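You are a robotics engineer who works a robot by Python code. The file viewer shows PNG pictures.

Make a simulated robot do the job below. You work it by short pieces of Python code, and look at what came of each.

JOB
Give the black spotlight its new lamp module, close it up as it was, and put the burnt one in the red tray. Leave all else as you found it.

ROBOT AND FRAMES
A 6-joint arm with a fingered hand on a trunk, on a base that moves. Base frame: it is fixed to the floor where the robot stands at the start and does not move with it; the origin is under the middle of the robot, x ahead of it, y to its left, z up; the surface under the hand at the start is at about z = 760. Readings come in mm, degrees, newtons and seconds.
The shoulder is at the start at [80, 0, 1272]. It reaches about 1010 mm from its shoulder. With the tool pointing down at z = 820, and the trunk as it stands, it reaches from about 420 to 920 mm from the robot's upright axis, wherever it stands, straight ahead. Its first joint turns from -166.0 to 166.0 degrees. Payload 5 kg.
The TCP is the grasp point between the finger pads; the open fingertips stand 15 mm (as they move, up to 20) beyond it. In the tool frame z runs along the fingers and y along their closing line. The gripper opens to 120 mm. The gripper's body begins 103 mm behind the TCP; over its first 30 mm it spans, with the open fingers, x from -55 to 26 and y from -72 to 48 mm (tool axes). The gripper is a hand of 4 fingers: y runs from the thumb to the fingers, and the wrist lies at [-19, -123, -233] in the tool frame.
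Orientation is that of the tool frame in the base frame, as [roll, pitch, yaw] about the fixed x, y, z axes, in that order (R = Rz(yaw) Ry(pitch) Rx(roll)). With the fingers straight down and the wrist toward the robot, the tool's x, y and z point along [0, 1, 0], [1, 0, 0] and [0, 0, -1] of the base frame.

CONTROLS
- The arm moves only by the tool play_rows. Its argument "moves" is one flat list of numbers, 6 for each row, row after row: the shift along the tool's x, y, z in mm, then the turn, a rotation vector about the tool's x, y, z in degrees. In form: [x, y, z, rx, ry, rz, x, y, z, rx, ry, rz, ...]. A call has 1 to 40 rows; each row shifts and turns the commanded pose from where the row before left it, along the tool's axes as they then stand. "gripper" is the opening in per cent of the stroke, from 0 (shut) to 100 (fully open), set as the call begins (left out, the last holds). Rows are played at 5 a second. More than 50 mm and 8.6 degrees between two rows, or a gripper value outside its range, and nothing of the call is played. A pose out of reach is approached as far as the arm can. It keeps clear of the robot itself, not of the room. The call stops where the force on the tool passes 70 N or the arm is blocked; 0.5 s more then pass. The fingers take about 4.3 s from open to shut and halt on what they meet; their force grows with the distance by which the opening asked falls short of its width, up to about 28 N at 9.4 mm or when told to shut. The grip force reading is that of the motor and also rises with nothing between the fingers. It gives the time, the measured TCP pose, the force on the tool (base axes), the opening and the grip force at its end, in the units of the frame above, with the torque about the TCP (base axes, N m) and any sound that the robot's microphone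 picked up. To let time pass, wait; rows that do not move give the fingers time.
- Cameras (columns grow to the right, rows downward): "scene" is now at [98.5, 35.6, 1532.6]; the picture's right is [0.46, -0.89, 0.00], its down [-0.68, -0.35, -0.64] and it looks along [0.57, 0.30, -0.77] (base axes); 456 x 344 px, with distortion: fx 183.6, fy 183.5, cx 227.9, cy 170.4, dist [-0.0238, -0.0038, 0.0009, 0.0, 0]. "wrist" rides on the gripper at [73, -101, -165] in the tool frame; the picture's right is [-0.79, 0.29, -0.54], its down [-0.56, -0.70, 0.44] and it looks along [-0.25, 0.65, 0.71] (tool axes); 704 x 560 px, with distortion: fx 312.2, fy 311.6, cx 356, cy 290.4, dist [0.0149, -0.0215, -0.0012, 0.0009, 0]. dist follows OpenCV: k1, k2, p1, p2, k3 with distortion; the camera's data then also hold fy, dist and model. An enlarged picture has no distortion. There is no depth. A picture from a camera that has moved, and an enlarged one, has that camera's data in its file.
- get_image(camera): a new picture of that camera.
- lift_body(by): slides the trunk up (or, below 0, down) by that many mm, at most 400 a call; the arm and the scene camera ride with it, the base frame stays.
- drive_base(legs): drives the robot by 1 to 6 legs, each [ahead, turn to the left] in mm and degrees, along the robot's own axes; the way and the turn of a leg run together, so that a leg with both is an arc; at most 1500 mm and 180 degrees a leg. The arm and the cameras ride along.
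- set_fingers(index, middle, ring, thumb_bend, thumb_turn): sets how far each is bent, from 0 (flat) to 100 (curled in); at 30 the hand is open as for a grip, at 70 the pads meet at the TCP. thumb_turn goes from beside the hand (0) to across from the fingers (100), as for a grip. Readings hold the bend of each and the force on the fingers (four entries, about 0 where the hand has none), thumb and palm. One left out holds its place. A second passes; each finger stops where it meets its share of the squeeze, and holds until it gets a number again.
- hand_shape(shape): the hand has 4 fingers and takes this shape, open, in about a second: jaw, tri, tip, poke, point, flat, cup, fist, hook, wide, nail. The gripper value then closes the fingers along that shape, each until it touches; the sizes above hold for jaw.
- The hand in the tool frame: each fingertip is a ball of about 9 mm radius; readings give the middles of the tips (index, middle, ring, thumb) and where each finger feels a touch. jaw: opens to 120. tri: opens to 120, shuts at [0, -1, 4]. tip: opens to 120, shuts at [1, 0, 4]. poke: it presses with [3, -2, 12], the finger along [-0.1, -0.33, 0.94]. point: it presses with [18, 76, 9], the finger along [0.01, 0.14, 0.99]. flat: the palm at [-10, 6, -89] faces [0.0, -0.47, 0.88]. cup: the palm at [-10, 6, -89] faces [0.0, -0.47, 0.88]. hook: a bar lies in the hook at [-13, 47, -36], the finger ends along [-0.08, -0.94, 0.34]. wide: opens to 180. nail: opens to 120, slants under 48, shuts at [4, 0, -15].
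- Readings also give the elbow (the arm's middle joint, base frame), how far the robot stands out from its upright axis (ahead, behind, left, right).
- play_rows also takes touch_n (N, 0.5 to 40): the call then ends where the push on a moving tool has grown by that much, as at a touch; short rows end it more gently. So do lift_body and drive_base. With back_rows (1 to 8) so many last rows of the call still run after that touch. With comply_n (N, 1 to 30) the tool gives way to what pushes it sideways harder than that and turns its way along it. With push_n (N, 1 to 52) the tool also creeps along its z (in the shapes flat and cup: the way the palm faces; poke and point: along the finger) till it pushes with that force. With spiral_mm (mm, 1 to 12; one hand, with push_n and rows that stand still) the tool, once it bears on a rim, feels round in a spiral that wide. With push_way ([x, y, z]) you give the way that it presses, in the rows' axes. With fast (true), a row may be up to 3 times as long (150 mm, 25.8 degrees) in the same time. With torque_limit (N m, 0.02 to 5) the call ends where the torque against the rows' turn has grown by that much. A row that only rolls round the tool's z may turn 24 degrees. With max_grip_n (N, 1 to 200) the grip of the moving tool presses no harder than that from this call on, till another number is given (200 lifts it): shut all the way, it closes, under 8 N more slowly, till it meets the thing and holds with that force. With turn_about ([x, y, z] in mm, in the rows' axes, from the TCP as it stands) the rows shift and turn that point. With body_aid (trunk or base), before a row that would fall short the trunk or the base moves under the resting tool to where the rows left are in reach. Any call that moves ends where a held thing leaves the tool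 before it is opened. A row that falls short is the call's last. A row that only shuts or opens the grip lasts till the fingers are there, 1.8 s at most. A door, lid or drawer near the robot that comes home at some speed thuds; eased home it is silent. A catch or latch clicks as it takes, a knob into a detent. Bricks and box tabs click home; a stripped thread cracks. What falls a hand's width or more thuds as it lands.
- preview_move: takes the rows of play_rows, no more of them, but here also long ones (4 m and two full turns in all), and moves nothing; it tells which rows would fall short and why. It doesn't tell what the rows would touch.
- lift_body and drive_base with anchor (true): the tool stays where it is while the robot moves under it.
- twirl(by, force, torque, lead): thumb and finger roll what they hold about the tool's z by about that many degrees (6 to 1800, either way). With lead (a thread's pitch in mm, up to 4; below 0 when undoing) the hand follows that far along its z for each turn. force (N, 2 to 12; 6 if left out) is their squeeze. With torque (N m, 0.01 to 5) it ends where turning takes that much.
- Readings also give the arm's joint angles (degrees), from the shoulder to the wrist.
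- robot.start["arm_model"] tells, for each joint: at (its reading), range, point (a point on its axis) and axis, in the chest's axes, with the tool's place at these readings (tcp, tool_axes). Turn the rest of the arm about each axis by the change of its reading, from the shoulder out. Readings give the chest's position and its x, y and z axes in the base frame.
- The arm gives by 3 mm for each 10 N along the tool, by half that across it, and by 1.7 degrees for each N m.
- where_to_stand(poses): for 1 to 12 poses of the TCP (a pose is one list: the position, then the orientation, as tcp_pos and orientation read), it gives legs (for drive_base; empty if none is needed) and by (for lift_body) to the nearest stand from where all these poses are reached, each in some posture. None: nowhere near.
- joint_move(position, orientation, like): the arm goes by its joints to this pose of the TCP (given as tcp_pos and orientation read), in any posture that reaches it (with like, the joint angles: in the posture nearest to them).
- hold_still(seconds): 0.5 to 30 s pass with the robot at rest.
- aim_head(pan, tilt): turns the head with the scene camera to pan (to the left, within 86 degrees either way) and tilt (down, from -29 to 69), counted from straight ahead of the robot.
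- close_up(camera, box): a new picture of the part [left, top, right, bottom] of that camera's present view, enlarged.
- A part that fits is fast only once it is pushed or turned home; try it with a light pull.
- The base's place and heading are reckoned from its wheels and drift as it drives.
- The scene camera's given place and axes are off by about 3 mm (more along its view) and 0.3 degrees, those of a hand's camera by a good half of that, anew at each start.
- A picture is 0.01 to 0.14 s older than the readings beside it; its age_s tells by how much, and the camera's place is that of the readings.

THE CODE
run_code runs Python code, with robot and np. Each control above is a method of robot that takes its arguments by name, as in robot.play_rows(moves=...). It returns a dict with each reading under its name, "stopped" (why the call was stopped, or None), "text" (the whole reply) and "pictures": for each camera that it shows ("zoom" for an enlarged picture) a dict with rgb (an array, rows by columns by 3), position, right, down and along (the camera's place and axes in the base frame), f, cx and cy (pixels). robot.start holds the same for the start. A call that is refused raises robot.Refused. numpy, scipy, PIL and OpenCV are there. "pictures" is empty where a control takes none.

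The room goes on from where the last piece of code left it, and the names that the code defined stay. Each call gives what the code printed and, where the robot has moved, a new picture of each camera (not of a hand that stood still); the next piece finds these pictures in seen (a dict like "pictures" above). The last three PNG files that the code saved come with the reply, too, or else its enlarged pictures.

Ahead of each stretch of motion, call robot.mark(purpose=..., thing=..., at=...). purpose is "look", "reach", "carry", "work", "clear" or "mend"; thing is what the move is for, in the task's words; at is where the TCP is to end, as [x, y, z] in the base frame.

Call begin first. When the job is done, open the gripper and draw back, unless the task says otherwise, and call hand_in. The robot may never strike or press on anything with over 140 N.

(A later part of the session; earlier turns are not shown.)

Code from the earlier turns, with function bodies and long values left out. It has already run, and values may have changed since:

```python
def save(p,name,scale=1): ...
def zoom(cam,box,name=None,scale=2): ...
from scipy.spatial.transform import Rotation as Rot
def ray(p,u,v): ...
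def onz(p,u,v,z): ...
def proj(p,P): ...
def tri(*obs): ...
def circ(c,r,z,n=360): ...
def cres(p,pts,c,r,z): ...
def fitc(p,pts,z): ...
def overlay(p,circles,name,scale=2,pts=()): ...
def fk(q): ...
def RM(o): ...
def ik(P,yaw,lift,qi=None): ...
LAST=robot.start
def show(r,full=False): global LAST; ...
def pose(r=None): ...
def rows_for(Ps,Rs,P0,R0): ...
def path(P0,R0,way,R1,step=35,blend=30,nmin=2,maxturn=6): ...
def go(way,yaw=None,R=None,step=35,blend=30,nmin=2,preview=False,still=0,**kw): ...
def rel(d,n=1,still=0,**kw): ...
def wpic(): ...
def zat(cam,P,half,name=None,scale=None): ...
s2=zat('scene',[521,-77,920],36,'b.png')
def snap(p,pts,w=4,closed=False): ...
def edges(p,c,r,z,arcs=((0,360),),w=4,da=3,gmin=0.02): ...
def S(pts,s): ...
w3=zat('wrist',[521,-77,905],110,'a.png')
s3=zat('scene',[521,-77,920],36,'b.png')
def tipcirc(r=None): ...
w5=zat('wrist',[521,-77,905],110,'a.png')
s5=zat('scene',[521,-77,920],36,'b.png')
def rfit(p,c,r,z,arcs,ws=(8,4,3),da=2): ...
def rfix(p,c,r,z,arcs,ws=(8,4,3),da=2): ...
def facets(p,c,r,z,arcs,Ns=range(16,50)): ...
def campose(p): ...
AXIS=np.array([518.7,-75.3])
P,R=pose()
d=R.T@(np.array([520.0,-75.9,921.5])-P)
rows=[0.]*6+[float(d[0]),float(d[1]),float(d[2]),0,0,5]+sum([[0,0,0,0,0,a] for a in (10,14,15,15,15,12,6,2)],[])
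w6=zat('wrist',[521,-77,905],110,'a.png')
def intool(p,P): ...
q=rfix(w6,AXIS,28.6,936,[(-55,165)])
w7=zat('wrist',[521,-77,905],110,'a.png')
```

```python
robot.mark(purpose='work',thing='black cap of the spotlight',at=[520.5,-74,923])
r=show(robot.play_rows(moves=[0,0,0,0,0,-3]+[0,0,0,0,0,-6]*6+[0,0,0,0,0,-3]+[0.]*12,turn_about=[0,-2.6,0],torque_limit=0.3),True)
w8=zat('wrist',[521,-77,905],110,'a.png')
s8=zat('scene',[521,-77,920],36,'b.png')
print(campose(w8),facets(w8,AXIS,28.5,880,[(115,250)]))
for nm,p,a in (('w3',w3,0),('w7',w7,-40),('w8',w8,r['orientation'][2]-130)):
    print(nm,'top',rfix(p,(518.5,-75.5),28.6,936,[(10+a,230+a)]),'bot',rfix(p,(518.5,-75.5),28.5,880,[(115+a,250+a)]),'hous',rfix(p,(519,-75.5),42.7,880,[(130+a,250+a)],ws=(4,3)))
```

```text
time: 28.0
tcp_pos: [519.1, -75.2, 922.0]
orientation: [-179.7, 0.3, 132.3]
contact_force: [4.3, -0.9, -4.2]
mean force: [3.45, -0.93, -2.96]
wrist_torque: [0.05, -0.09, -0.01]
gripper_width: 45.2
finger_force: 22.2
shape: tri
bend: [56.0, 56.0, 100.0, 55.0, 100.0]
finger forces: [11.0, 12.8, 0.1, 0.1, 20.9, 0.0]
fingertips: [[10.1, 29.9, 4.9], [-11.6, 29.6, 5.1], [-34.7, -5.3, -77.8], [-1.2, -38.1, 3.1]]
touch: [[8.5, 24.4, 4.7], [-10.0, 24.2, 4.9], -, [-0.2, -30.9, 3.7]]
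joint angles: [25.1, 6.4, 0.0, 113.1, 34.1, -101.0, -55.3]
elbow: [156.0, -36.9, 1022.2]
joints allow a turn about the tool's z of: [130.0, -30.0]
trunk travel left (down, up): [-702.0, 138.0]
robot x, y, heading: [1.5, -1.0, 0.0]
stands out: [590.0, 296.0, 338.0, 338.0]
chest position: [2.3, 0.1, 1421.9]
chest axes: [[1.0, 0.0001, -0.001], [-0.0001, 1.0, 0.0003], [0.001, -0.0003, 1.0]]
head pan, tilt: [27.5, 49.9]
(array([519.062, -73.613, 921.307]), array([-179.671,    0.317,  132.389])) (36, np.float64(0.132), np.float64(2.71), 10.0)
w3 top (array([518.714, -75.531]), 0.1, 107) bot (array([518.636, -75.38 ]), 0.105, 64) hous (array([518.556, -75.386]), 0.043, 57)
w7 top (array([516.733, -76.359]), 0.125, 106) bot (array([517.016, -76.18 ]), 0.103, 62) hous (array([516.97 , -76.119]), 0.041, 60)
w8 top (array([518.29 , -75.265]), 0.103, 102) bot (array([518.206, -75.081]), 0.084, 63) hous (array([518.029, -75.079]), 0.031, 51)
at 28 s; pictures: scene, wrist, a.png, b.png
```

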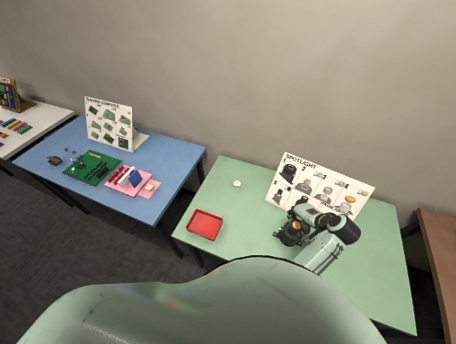

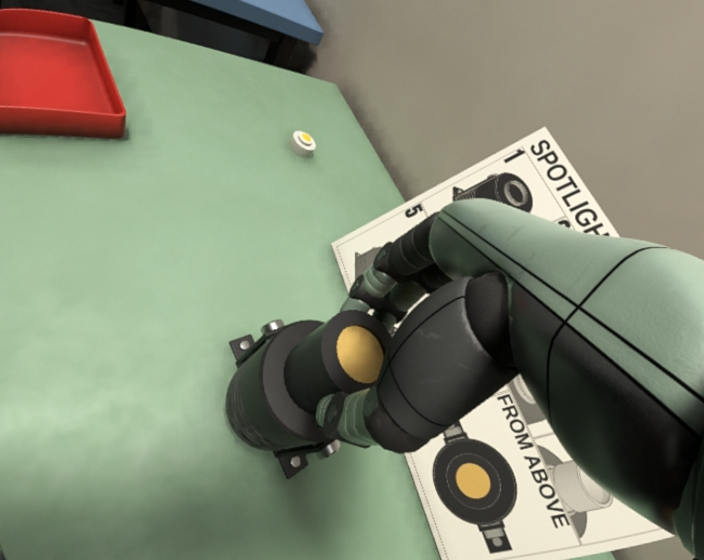

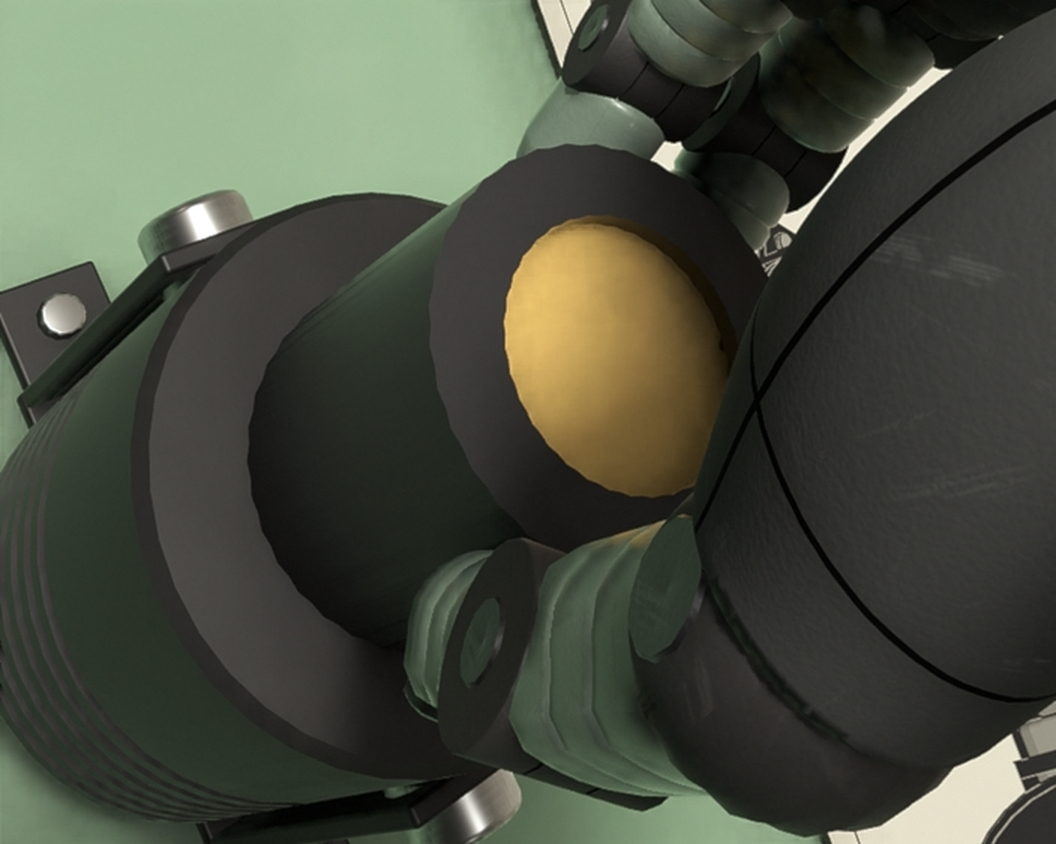

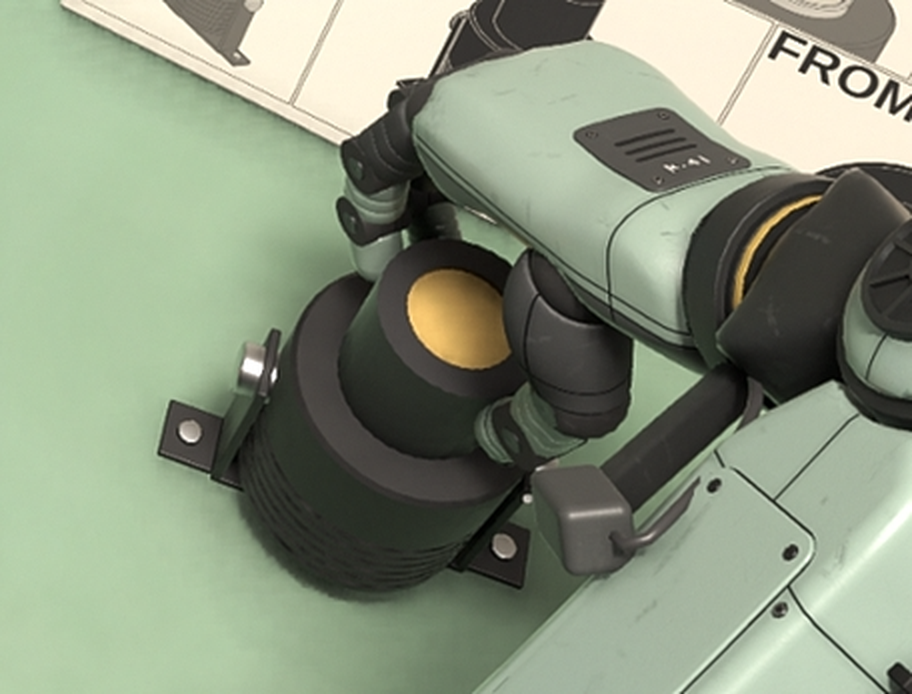

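```python
def rise(p,a,c=(518.5,-75.3)):
    E={}
    for k,(r,z,arc,ws) in dict(top=(28.6,936,[(5+a,225+a)],(8,4,3)),ins=(18.3,936,[(70+a,260+a)],(8,4,3)),bot=(28.5,880,[(118+a,248+a)],(8,4,3)),h=(42.7,880,[(135+a,250+a)],(4,3)),ho=(44.7,878,[(85+a,112+a),(140+a,260+a)],(5,3))).items():
        q,_,_=rfit(p,c,r,z,arc,ws=ws,da=1)
        E[k]=(q,edges(p,q[:2],q[2],z,arc,w=3,da=.5))
    return E
for nm,p,a in (('w3',w3,0),('w8',w8,2),('w5',w5,29)):
    E=rise(p,a);print(nm,{k:v[0] for k,v in E.items()})
for nm,p in (('s2',s2),('s3',s3),('s5',s5),('s8',s8)):
    print(nm,'top',rfix(p,(523,-76),28.5,936,[(80,220)],ws=(2,2,2),da=1)[0],'in',rfix(p,(522.6,-76),18.3,936,[(60,250)],ws=(2,2,2),da=1)[0],'bot',rfix(p,(523,-76),28.5,880,[(100,220)],ws=(2,2,2),da=1)[0],'h',rfix(p,(523,-76),42.7,880,[(100,220)],ws=(2,2,2),da=1)[0])
w8b=zoom('wrist',[255,350,335,440],'a.png',1.5)
```

```text
w3 {'top': array([518.65 , -75.378,  28.469]), 'ins': array([518.642, -75.348,  18.29 ]), 'bot': array([518.482, -75.393,  28.369]), 'h': array([518.508, -75.396,  42.657]), 'ho': array([518.489, -75.417,  44.598])}
w8 {'top': array([518.173, -75.028,  28.393]), 'ins': array([518.214, -75.053,  18.275]), 'bot': array([518.203, -75.066,  28.502]), 'h': array([517.797, -75.083,  42.494]), 'ho': array([517.852, -75.105,  44.489])}
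w5 {'top': array([518.869, -75.168,  28.376]), 'ins': array([518.87 , -75.145,  18.249]), 'bot': array([518.754, -75.194,  28.328]), 'h': array([518.641, -75.233,  42.487]), 'ho': array([518.638, -75.244,  44.424])}
s2 top [522.892 -76.011] in [522.828 -76.102] bot [522.941 -76.195] h [522.72  -76.133]
s3 top [522.821 -76.177] in [522.829 -76.172] bot [522.963 -76.257] h [522.726 -76.17 ]
s5 top [523.061 -76.139] in [523.    -76.199] bot [523.121 -76.274] h [522.85  -76.181]
s8 top [522.942 -76.254] in [522.986 -76.161] bot [523.068 -76.241] h [522.691 -76.096]
at 28 s; pictures: a.png
```

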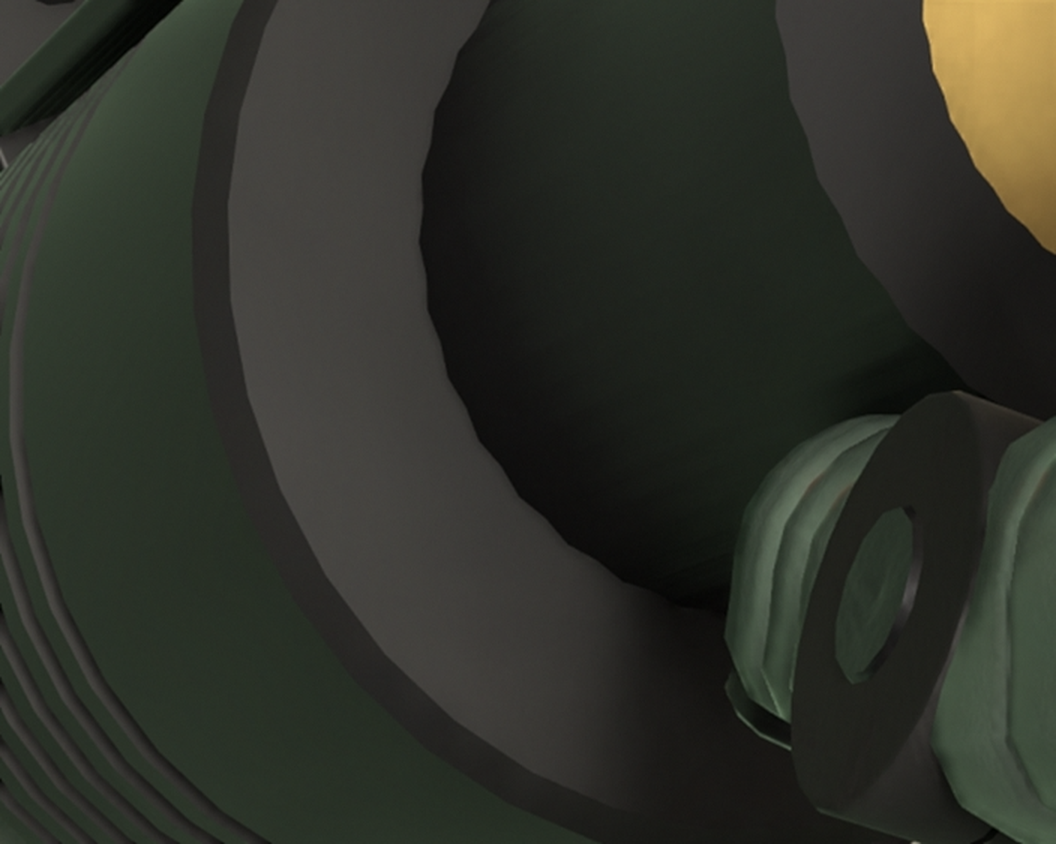

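```python
TOTAL=97.
AXIS=np.array([518.0,-75.4])
def rollrows(ang,vmax=16):
    n=max(2,int(np.ceil(abs(ang)*1.3/vmax)));t=(np.arange(n)+.5)/n;v=np.minimum(1,np.minimum(t,1-t)/.23)
    return sum([[0,0,0,0,0,float(a)] for a in v/v.sum()*ang],[])
def regrip(yaw,z,grip=18,op=57):
    P,R=pose();d=R.T@(np.array([*AXIS,z])-P);a=LAST['orientation'][2]-yaw;s=float(np.sign(a))*3
    show(robot.play_rows(moves=[0.]*6+[float(d[0]),float(d[1]),float(d[2]),0,0,s]+rollrows(a-s,20),gripper=op))
    r=show(robot.play_rows(moves=[0.]*6,gripper=0,max_grip_n=grip));print(tipcirc());return r
def unscrew(toyaw,pull=1.5):
    global TOTAL
    y0=LAST['orientation'][2];a=toyaw-y0
    r=show(robot.play_rows(moves=[0,0,-pull,0,0,-3]+rollrows(-(a-3),15)+[0.]*12,torque_limit=0.5))
    TOTAL+=r['orientation'][2]-y0;print('TOTAL',TOTAL);return r
robot.mark(purpose='work',thing='black cap of the spotlight',at=[518,-75.4,922])
r=show(robot.play_rows(moves=[0,0,0,0,0,-4]+[0,0,0,0,0,-8]*2+[0,0,0,0,0,-4],turn_about=[0,-2.6,0],torque_limit=0.4));TOTAL+=24
regrip(20,921.5)
r=unscrew(155,pull=1.8)
def srise(name=None):
    p=zat('scene',[521,-77,920],36,name)
    i=rfix(p,(523.3,-76.2),18.3,936,[(60,250)],ws=(4,2,2),da=1)[0];b=rfix(p,(523.3,-76.2),28.5,880,[(100,220)],ws=(4,2,2),da=1)[0];h=rfix(p,(523,-76),42.7,880,[(100,220)],ws=(2,2,2),da=1)[0]
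    print('rise est',round((i[0]-h[0]-.105)/.545,2),round((b[0]-h[0]-.23)/.5,2),'y',i[1]-h[1],b[1]-h[1],'h',h);return p
s9=srise('b.png');w9=zat('wrist',[521,-77,905],110,'a.png')
```

```text
stopped: None
time: 29.2 | tcp_pos: [519.4, -73.7, 921.2] | orientation: [-179.8, 0.1, 156.5] | contact_force: [1.1, -3.0, -1.5] | wrist_torque: [0.07, -0.03, -0.04] | gripper_width: 45.2 | finger_force: 21.5 | finger forces: [10.0, 11.8, 0.1, 0.1, 22.5, 0.0] | fingertips: [[10.1, 29.9, 4.9], [-11.6, 29.6, 5.1], [-34.7, -5.3, -77.8], [-1.2, -38.1, 3.1]] | touch: [[9.5, 23.2, 4.4], [-10.5, 23.9, 5.4], -, [0.1, -30.8, 2.0]] | joints allow a turn about the tool's z of: [150.0, 0.0]
stopped: None
time: 33.1 | tcp_pos: [517.4, -75.0, 924.3] | orientation: [179.5, 0.1, 19.7] | contact_force: [0.4, -0.3, 0.2] | wrist_torque: [-0.01, 0.0, -0.01] | gripper_width: 68.6 | finger_force: 0.0 | finger forces: [0.0, 0.0, 0.0, 0.0, 0.0, 0.0] | fingertips: [[9.8, 42.6, 5.5], [-11.9, 42.7, 4.8], [-32.9, -7.7, -66.4], [0.0, -43.4, 4.0]] | joints allow a turn about the tool's z of: [10.0, -140.0]
stopped: None
time: 34.8 | tcp_pos: [515.8, -75.5, 923.8] | orientation: [179.7, 0.3, 20.0] | contact_force: [1.2, -2.1, -0.5] | mean force: [0.24, -1.24, -0.17] | wrist_torque: [0.02, -0.02, -0.01] | gripper_width: 47.3 | finger_force: 17.8 | finger forces: [8.8, 8.9, 0.0, 0.0, 15.9, 0.1] | fingertips: [[12.1, 33.6, 4.6], [-11.8, 32.0, 5.5], [-32.8, -8.4, -73.0], [0.2, -34.2, 3.0]] | touch: [[9.5, 27.4, 5.0], [-8.8, 26.2, 5.0], -, [1.0, -26.6, 3.3]] | joints allow a turn about the tool's z of: [10.0, -140.0]
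(array([ 2.321,  0.372, 34.637]), array([518.095, -75.085, 919.423]))
stopped: None
time: 38.0 | tcp_pos: [519.4, -75.0, 924.4] | orientation: [-180.0, 0.5, 154.5] | contact_force: [7.5, -2.9, -0.6] | mean force: [6.17, -2.33, -0.88] | wrist_torque: [0.05, -0.04, -0.04] | gripper_width: 45.6 | finger_force: 18.4 | finger forces: [7.9, 9.8, 0.0, 0.0, 17.4, 0.1] | fingertips: [[12.2, 32.9, 4.5], [-11.4, 30.9, 4.8], [-33.3, -4.7, -77.6], [-0.2, -35.3, 4.5]] | touch: [[10.0, 26.3, 5.2], [-9.0, 25.7, 4.8], -, [-0.6, -27.4, 3.8]] | joints allow a turn about the tool's z of: [150.0, 0.0]
TOTAL 255.5
rise est 0.99 0.9 y -0.10620995166860325 -0.11358267664185462 h [522.812 -76.081]
at 38 s; pictures: scene, wrist, b.png, a.png
```

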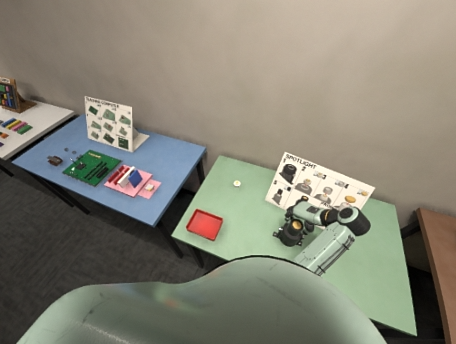

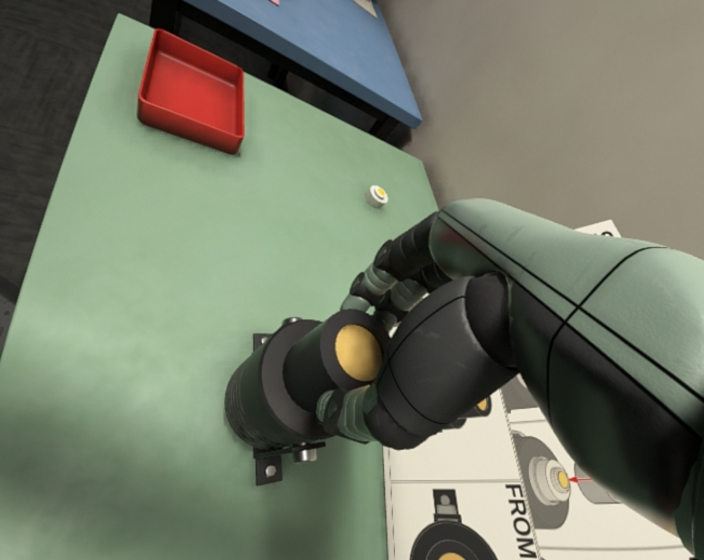

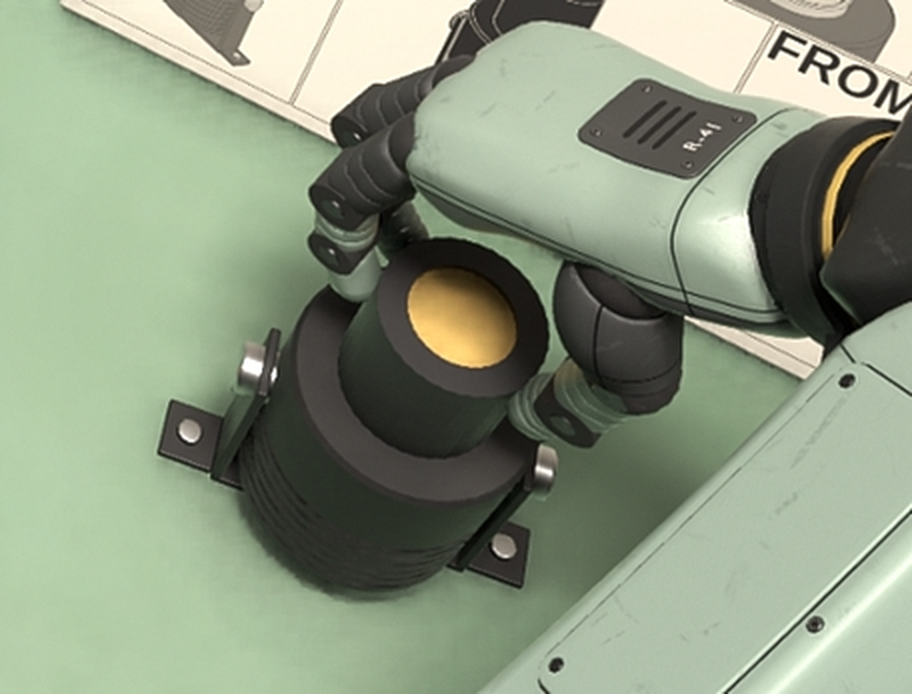

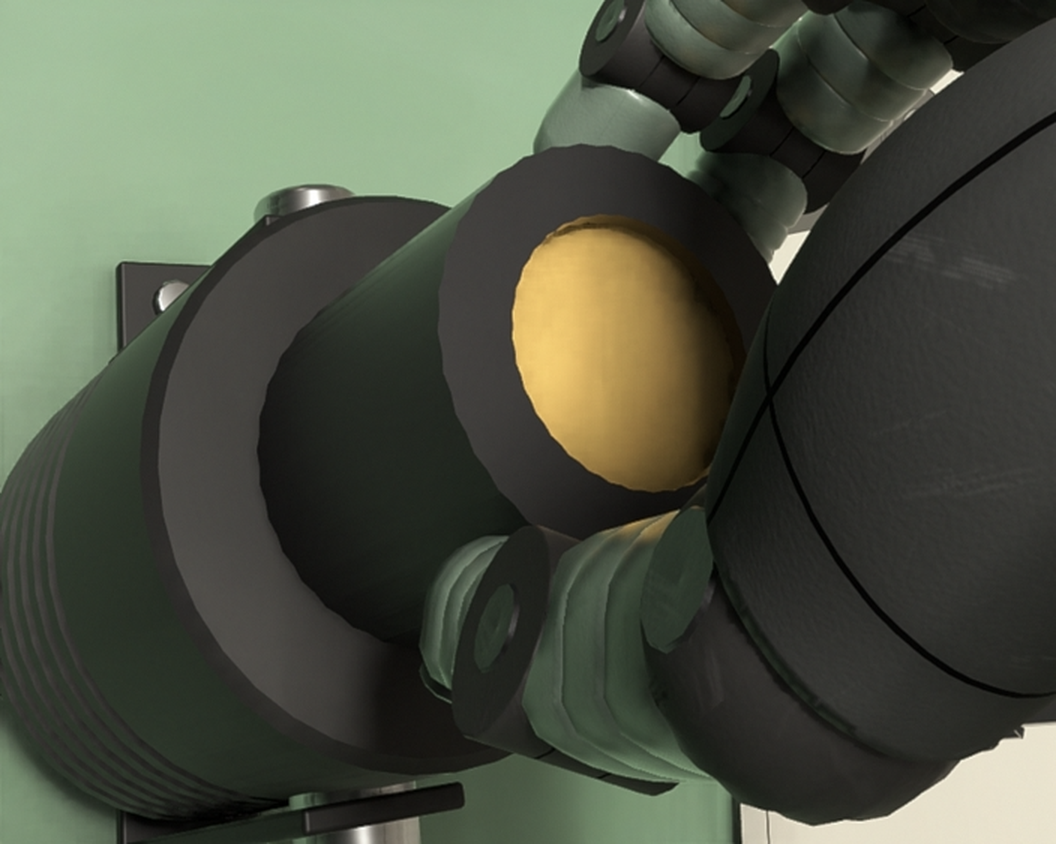

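```python
r=rel([1.2,-0.4,4.5],n=3,touch_n=7,still=2)
s9=srise('b.png')
```

```text
stopped: stopped in row 4: the force on the tool changed by as much as was asked; the commanded pose now lies on the row's line, as far along as the tool got
time: 39.3 | tcp_pos: [519.8, -75.1, 924.6] | orientation: [-180.0, 0.3, 154.6] | contact_force: [4.3, -1.9, -2.2] | wrist_torque: [-0.02, -0.03, -0.01] | gripper_width: 45.6 | finger_force: 18.0 | finger forces: [8.2, 8.6, 0.0, 0.0, 17.2, 0.0] | fingertips: [[12.2, 32.9, 4.5], [-11.4, 30.9, 4.8], [-33.3, -4.7, -77.6], [-0.2, -35.3, 4.5]] | touch: [[9.8, 27.3, 5.2], [-8.4, 26.1, 6.0], -, [1.3, -28.9, 3.9]] | joints allow a turn about the tool's z of: [150.0, 0.0] | stopped in row 4: the force on the tool changed by as much as was asked; the commanded pose now lies on the row's line, as far along as the tool got
rise est 1.01 0.94 y -0.12806554474302345 -0.14757189818325855 h [522.866 -76.15 ]
at 39 s; pictures: scene, wrist, b.png
```

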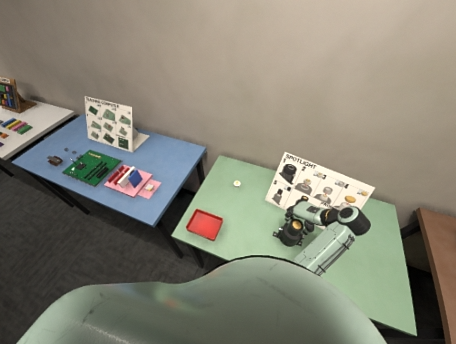

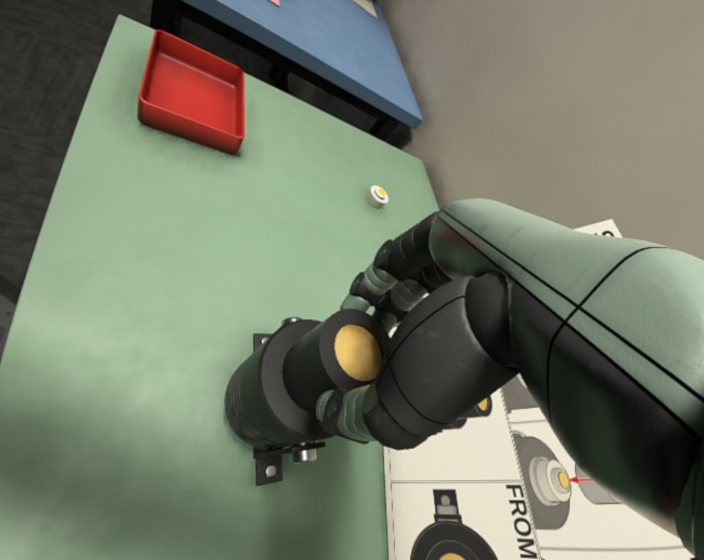

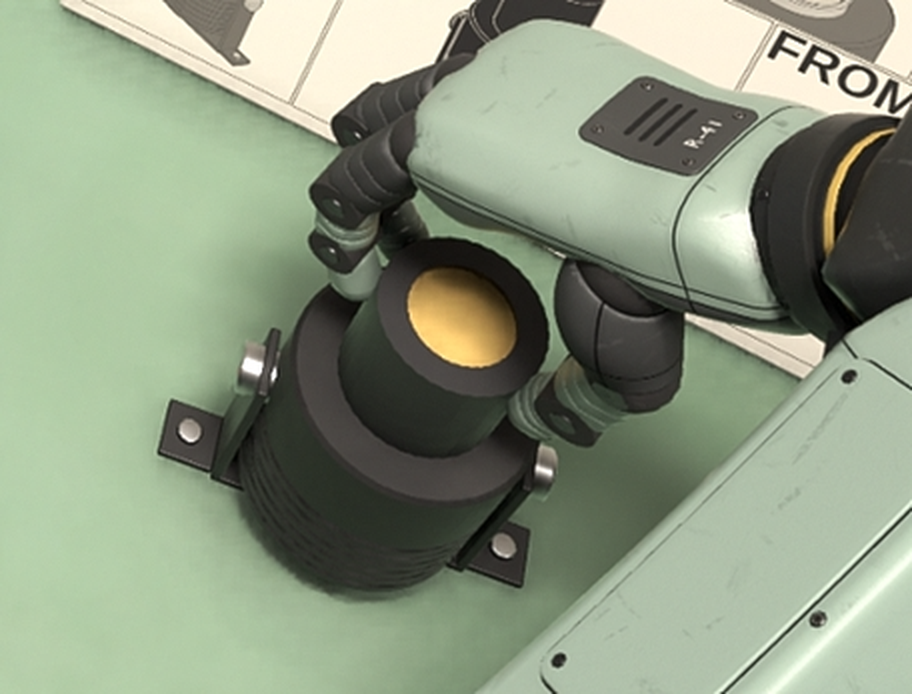

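```python
def turnrows(toyaw,d,vmax=8.5):
    P0,R0=pose();a=toyaw-LAST['orientation'][2]
    n=int(np.ceil(abs(a)/vmax))+1;v=np.ones(n);v[0]=v[-1]=.5;u=np.cumsum(v)/v.sum()
    Ps=[P0+np.array(d)*x for x in u];Rs=[R0@Rot.from_rotvec([0,0,-a*x],degrees=True).as_matrix() for x in u]
    return rows_for(Ps,Rs,P0,R0)
def regrip(yaw,d,grip=18,op=57):
    P,R=pose();d=R.T@np.array(d,float);a=LAST['orientation'][2]-yaw;s=float(np.sign(a))*3
    show(robot.play_rows(moves=[0.]*6+[float(d[0]),float(d[1]),float(d[2]),0,0,s]+rollrows(a-s,20),gripper=op))
    r=show(robot.play_rows(moves=[0.]*6,gripper=0,max_grip_n=grip));print(tipcirc());return r
def stroke(toyaw,d,tl=0.5):
    global TOTAL
    y0=LAST['orientation'][2]
    r=show(robot.play_rows(moves=turnrows(toyaw,d)+[0.]*12,torque_limit=tl))
    TOTAL+=r['orientation'][2]-y0;print('TOTAL',TOTAL);return r
robot.mark(purpose='work',thing='black cap of the spotlight',at=[519,-75.4,924])
regrip(20,[-0.3,-0.6,-4.5])
r=stroke(150,[1.2,-0.2,3.8])
s9=srise('b.png')
```

```text
stopped: None
time: 43.7 | tcp_pos: [518.6, -75.2, 922.1] | orientation: [179.7, 0.0, 19.9] | contact_force: [-0.9, -0.5, 0.8] | wrist_torque: [-0.01, -0.03, 0.02] | gripper_width: 68.4 | finger_force: 0.1 | finger forces: [0.1, 0.1, 0.0, 0.1, 0.0, 0.1] | fingertips: [[10.7, 43.0, 4.9], [-10.7, 42.9, 5.0], [-33.1, -9.5, -64.9], [0.3, -45.1, 5.1]] | joints allow a turn about the tool's z of: [10.0, -140.0]
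stopped: None
time: 45.4 | tcp_pos: [518.9, -75.7, 921.7] | orientation: [179.9, 0.0, 20.0] | contact_force: [1.5, -0.8, -0.1] | mean force: [0.52, -0.61, 0.0] | wrist_torque: [0.0, 0.03, 0.03] | gripper_width: 47.9 | finger_force: 17.9 | finger forces: [8.3, 9.9, 0.0, 0.0, 17.8, 0.1] | fingertips: [[11.3, 32.3, 5.7], [-12.0, 32.1, 5.1], [-32.9, -7.8, -73.0], [-0.4, -35.8, 3.3]] | touch: [[9.9, 26.0, 5.1], [-10.1, 25.9, 6.0], -, [-1.5, -29.3, 3.9]] | joints allow a turn about the tool's z of: [10.0, -140.0]
(array([-0.067, -0.802, 34.999]), array([518.566, -74.977, 916.999]))
stopped: None
time: 49.3 | tcp_pos: [518.7, -75.2, 922.6] | orientation: [179.8, 0.5, 150.0] | contact_force: [-1.2, 2.0, -2.3] | mean force: [-2.19, 3.62, -2.47] | wrist_torque: [0.1, -0.08, -0.05] | gripper_width: 47.1 | finger_force: 17.8 | finger forces: [9.0, 9.4, 0.0, 0.0, 16.3, 0.0] | fingertips: [[11.3, 32.3, 5.7], [-11.3, 32.2, 5.0], [-33.2, -5.2, -78.1], [0.8, -36.8, 3.1]] | touch: [[8.8, 26.2, 5.0], [-10.5, 26.3, 5.6], -, [-1.0, -29.1, 4.4]] | joints allow a turn about the tool's z of: [140.0, -10.0]
TOTAL 385.5
rise est 1.68 1.37 y -0.24989905870170048 -0.3002943897922421 h [522.754 -76.105]
at 49 s; pictures: scene, wrist, b.png
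```

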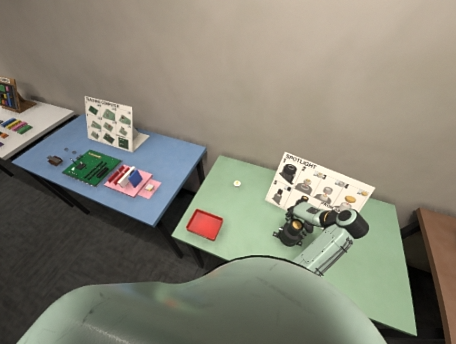

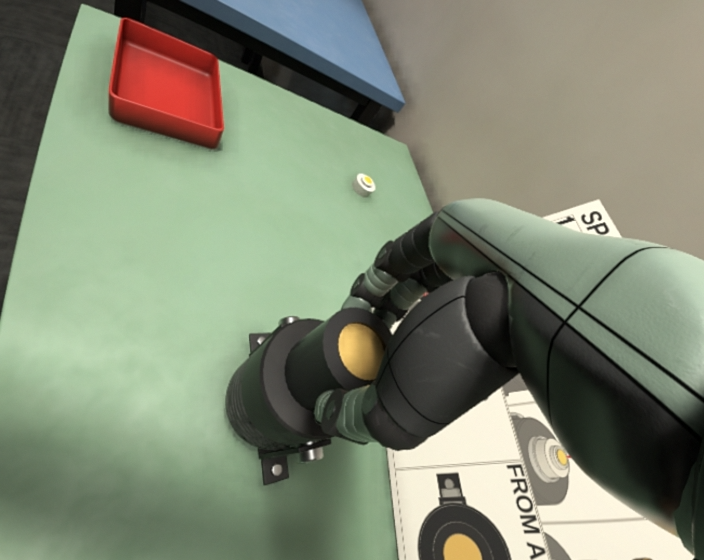

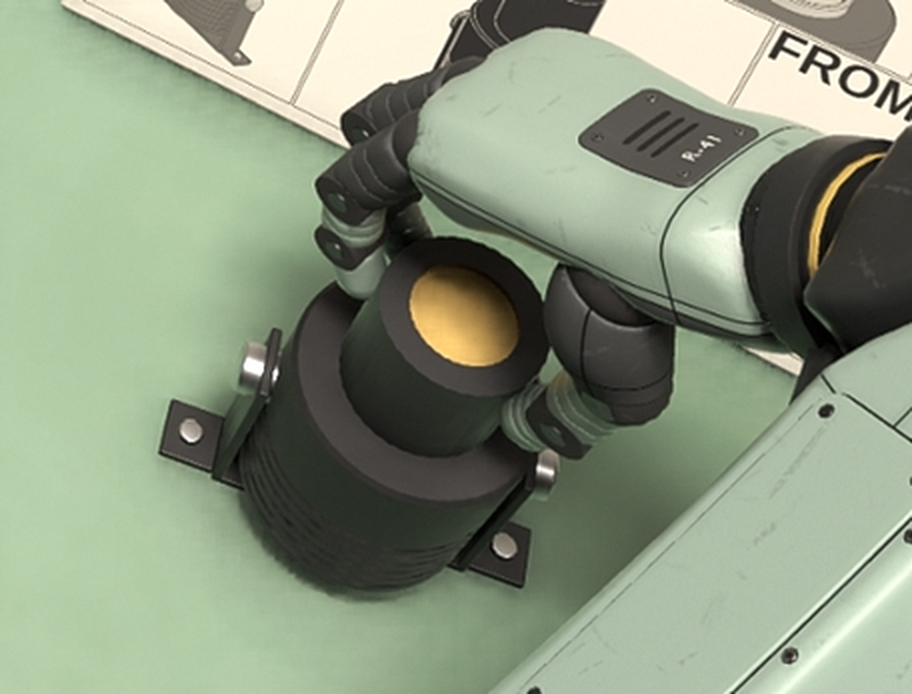

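```python
regrip(20,[-1.2,0.4,-3.3])
r=stroke(150,[0.4,0.6,4.3])
s9=srise('b.png')
```

```text
stopped: None
time: 54.0 | tcp_pos: [519.0, -76.5, 921.9] | orientation: [179.5, -0.2, 19.8] | contact_force: [0.3, -0.7, -0.1] | wrist_torque: [0.0, 0.02, 0.02] | gripper_width: 69.1 | finger_force: 0.1 | finger forces: [0.0, 0.1, 0.0, 0.0, 0.0, 0.0] | fingertips: [[11.4, 42.5, 5.1], [-11.2, 44.3, 4.3], [-33.4, -7.9, -65.5], [0.2, -44.5, 3.9]] | joints allow a turn about the tool's z of: [10.0, -140.0]
stopped: None
time: 55.7 | tcp_pos: [518.7, -76.1, 920.0] | orientation: [179.6, 0.2, 20.0] | contact_force: [0.2, 0.6, -0.6] | mean force: [0.01, -0.02, 0.09] | wrist_torque: [-0.01, -0.02, -0.05] | gripper_width: 48.3 | finger_force: 18.4 | finger forces: [8.2, 7.9, 0.1, 0.0, 17.8, 0.0] | fingertips: [[12.1, 32.3, 4.9], [-11.4, 33.5, 3.8], [-32.8, -8.3, -71.7], [0.4, -35.2, 2.9]] | touch: [[9.2, 26.6, 4.7], [-8.2, 26.9, 3.6], -, [-0.2, -27.8, 3.1]] | joints allow a turn about the tool's z of: [10.0, -140.0]
(array([-1.337, -0.135, 35.108]), array([517.394, -76.46 , 916.137]))
stopped: None
time: 59.6 | tcp_pos: [519.4, -75.9, 923.1] | orientation: [179.6, 0.4, 149.9] | contact_force: [2.3, 1.3, -8.9] | mean force: [2.1, 0.5, -8.82] | wrist_torque: [0.1, -0.07, -0.02] | gripper_width: 47.0 | finger_force: 18.2 | finger forces: [8.4, 8.5, 0.1, 0.1, 15.4, 0.0] | fingertips: [[12.1, 32.3, 4.9], [-10.6, 32.4, 5.1], [-33.2, -5.1, -76.8], [0.5, -35.0, 3.2]] | touch: [[9.4, 26.7, 4.7], [-8.0, 26.8, 4.5], -, [0.1, -27.6, 3.0]] | joints allow a turn about the tool's z of: [140.0, -10.0]
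TOTAL 515.4
rise est 2.11 1.88 y -0.2954970420469607 -0.31403332158686226 h [522.732 -76.367]
at 60 s; pictures: scene, wrist, b.png
```

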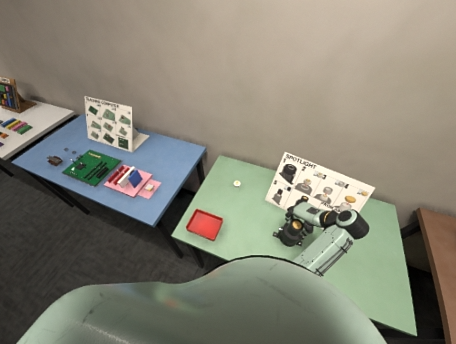

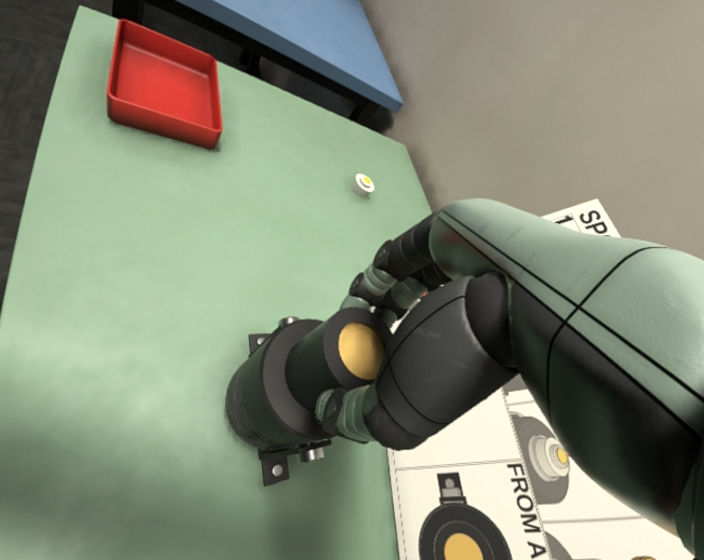

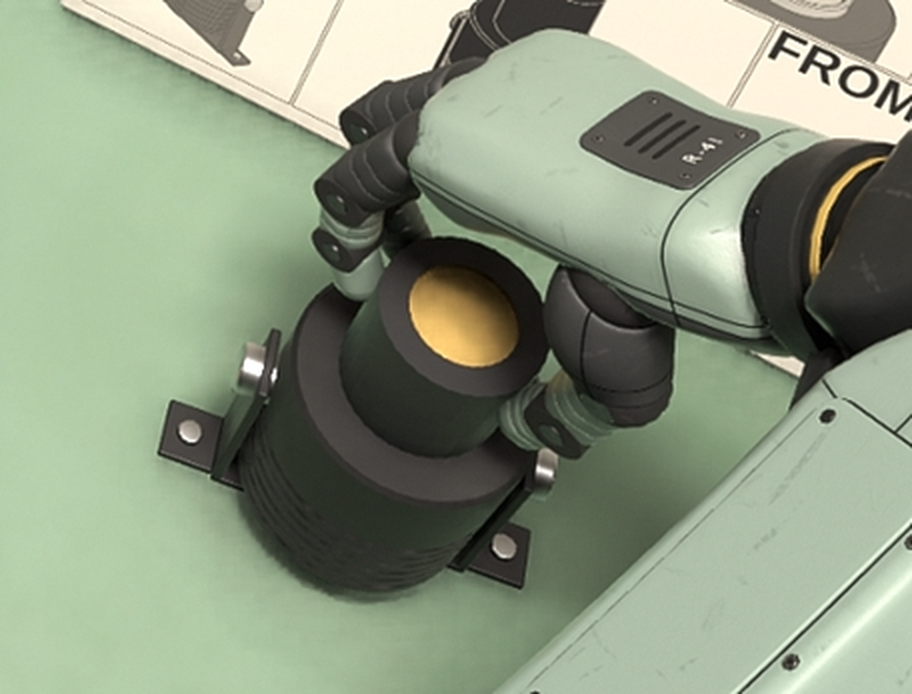

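```python
regrip(20,[-0.3,-0.4,-3.6])
r=stroke(150,[0.5,0.6,3.4])
s9=srise('b.png')
```

```text
stopped: None
time: 64.3 | tcp_pos: [518.7, -74.5, 923.8] | orientation: [179.8, -0.6, 19.6] | contact_force: [-0.8, -0.2, -0.6] | wrist_torque: [0.0, -0.01, -0.01] | gripper_width: 68.2 | finger_force: 0.1 | finger forces: [0.1, 0.0, 0.0, 0.0, 0.0, 0.0] | fingertips: [[10.5, 43.2, 5.1], [-11.8, 42.8, 5.2], [-32.8, -7.6, -64.8], [-1.3, -44.2, 2.3]] | joints allow a turn about the tool's z of: [10.0, -140.0]
stopped: None
time: 66.0 | tcp_pos: [517.6, -75.5, 923.1] | orientation: [179.7, -0.1, 20.0] | contact_force: [-0.7, -0.8, 0.2] | mean force: [0.06, -0.42, -0.01] | wrist_torque: [0.07, 0.05, -0.01] | gripper_width: 47.5 | finger_force: 18.3 | finger forces: [9.6, 8.6, 0.0, 0.0, 17.7, 0.1] | fingertips: [[11.1, 33.6, 4.7], [-10.9, 31.9, 5.7], [-32.5, -8.3, -72.8], [0.0, -35.3, 4.4]] | touch: [[11.0, 26.3, 5.7], [-8.5, 25.8, 5.1], -, [0.9, -28.4, 4.0]] | joints allow a turn about the tool's z of: [10.0, -140.0]
(array([ 2.66 , -0.384, 35.017]), array([519.985, -74.25 , 918.169]))
stopped: None
time: 69.9 | tcp_pos: [519.2, -76.2, 924.5] | orientation: [180.0, 0.6, 150.0] | contact_force: [3.4, 1.3, -2.4] | mean force: [2.31, 0.37, -2.85] | wrist_torque: [0.04, -0.03, -0.01] | gripper_width: 46.6 | finger_force: 17.7 | finger forces: [9.6, 8.5, 0.1, 0.0, 16.6, 0.1] | fingertips: [[12.4, 33.1, 4.2], [-10.9, 31.9, 5.7], [-32.7, -5.1, -77.4], [0.6, -34.4, 3.9]] | touch: [[10.4, 27.4, 5.2], [-9.3, 26.6, 5.0], -, [1.6, -28.1, 4.2]] | joints allow a turn about the tool's z of: [140.0, -10.0]
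TOTAL 645.4
rise est 2.65 2.32 y -0.4110753042733819 -0.4099932071495971 h [522.829 -76.156]
at 70 s; pictures: scene, wrist, b.png
```

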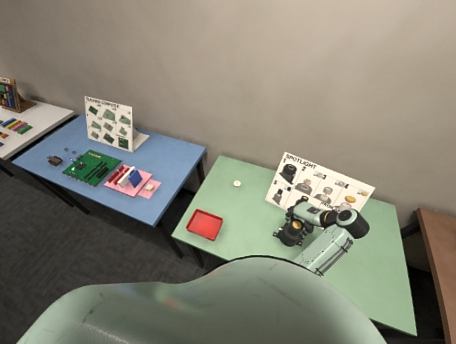

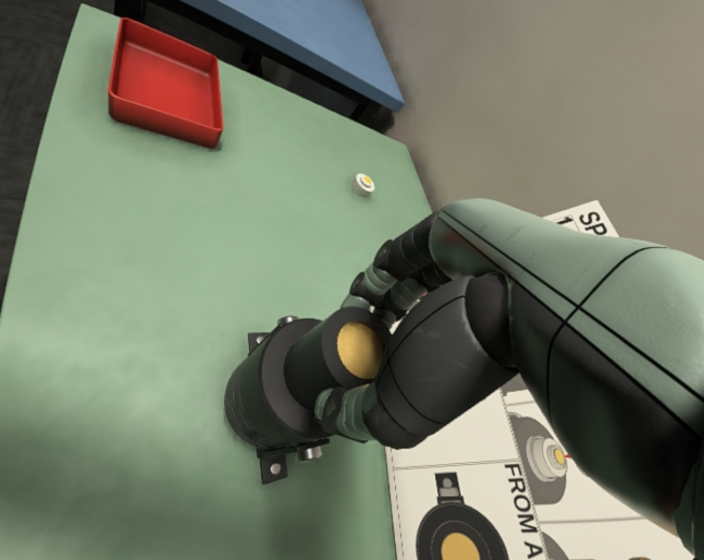

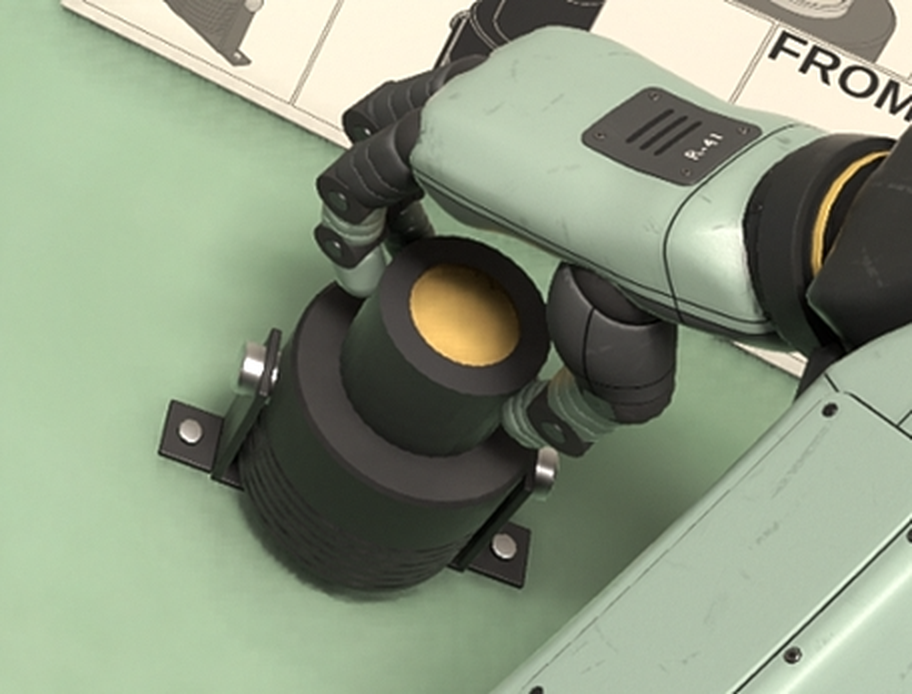

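```python
regrip(20,[-0.2,-0.6,-3.4])
r=stroke(150,[0.6,0.6,3.8])
s9=srise('b.png')
```

```text
stopped: None
time: 73.8 | tcp_pos: [517.2, -76.7, 920.8] | orientation: [179.8, -0.4, 19.7] | contact_force: [-0.2, -0.1, 0.8] | wrist_torque: [0.01, -0.02, 0.01] | gripper_width: 69.3 | finger_force: 0.0 | finger forces: [0.1, 0.0, 0.0, 0.1, 0.0, 0.1] | fingertips: [[10.7, 42.8, 5.0], [-10.5, 43.0, 4.3], [-33.0, -8.0, -64.9], [0.1, -43.5, 4.3]] | joints allow a turn about the tool's z of: [10.0, -140.0]
stopped: None
time: 75.5 | tcp_pos: [517.3, -77.1, 920.4] | orientation: [179.8, -0.3, 20.0] | contact_force: [-0.5, -1.1, 0.8] | mean force: [0.18, -0.66, -0.03] | wrist_torque: [-0.06, 0.03, 0.01] | gripper_width: 46.3 | finger_force: 18.1 | finger forces: [8.3, 8.7, 0.1, 0.0, 16.8, 0.0] | fingertips: [[12.2, 31.0, 5.3], [-11.9, 31.5, 4.8], [-33.1, -8.4, -72.0], [0.1, -37.1, 4.1]] | touch: [[9.6, 24.7, 4.3], [-10.0, 23.7, 5.1], -, [1.1, -30.0, 4.2]] | joints allow a turn about the tool's z of: [10.0, -140.0]
(array([-0.537, -1.862, 35.244]), array([516.188, -75.541, 915.657]))
stopped: None
time: 79.5 | tcp_pos: [519.7, -74.7, 922.8] | orientation: [179.8, 0.2, 150.1] | contact_force: [4.0, 2.5, -2.2] | mean force: [3.8, 2.76, -2.24] | wrist_torque: [0.04, 0.02, -0.04] | gripper_width: 45.9 | finger_force: 17.9 | finger forces: [9.7, 10.7, 0.0, 0.0, 16.2, 0.0] | fingertips: [[11.1, 30.3, 5.1], [-11.0, 30.5, 5.0], [-34.4, -4.7, -78.4], [0.1, -37.1, 4.1]] | touch: [[9.3, 25.4, 4.2], [-10.1, 25.1, 4.7], -, [0.3, -29.6, 3.8]] | joints allow a turn about the tool's z of: [140.0, -10.0]
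TOTAL 775.5
rise est 3.14 2.76 y -0.49722755650975614 -0.44858383917301126 h [522.773 -76.041]
at 80 s; pictures: scene, wrist, b.png
```

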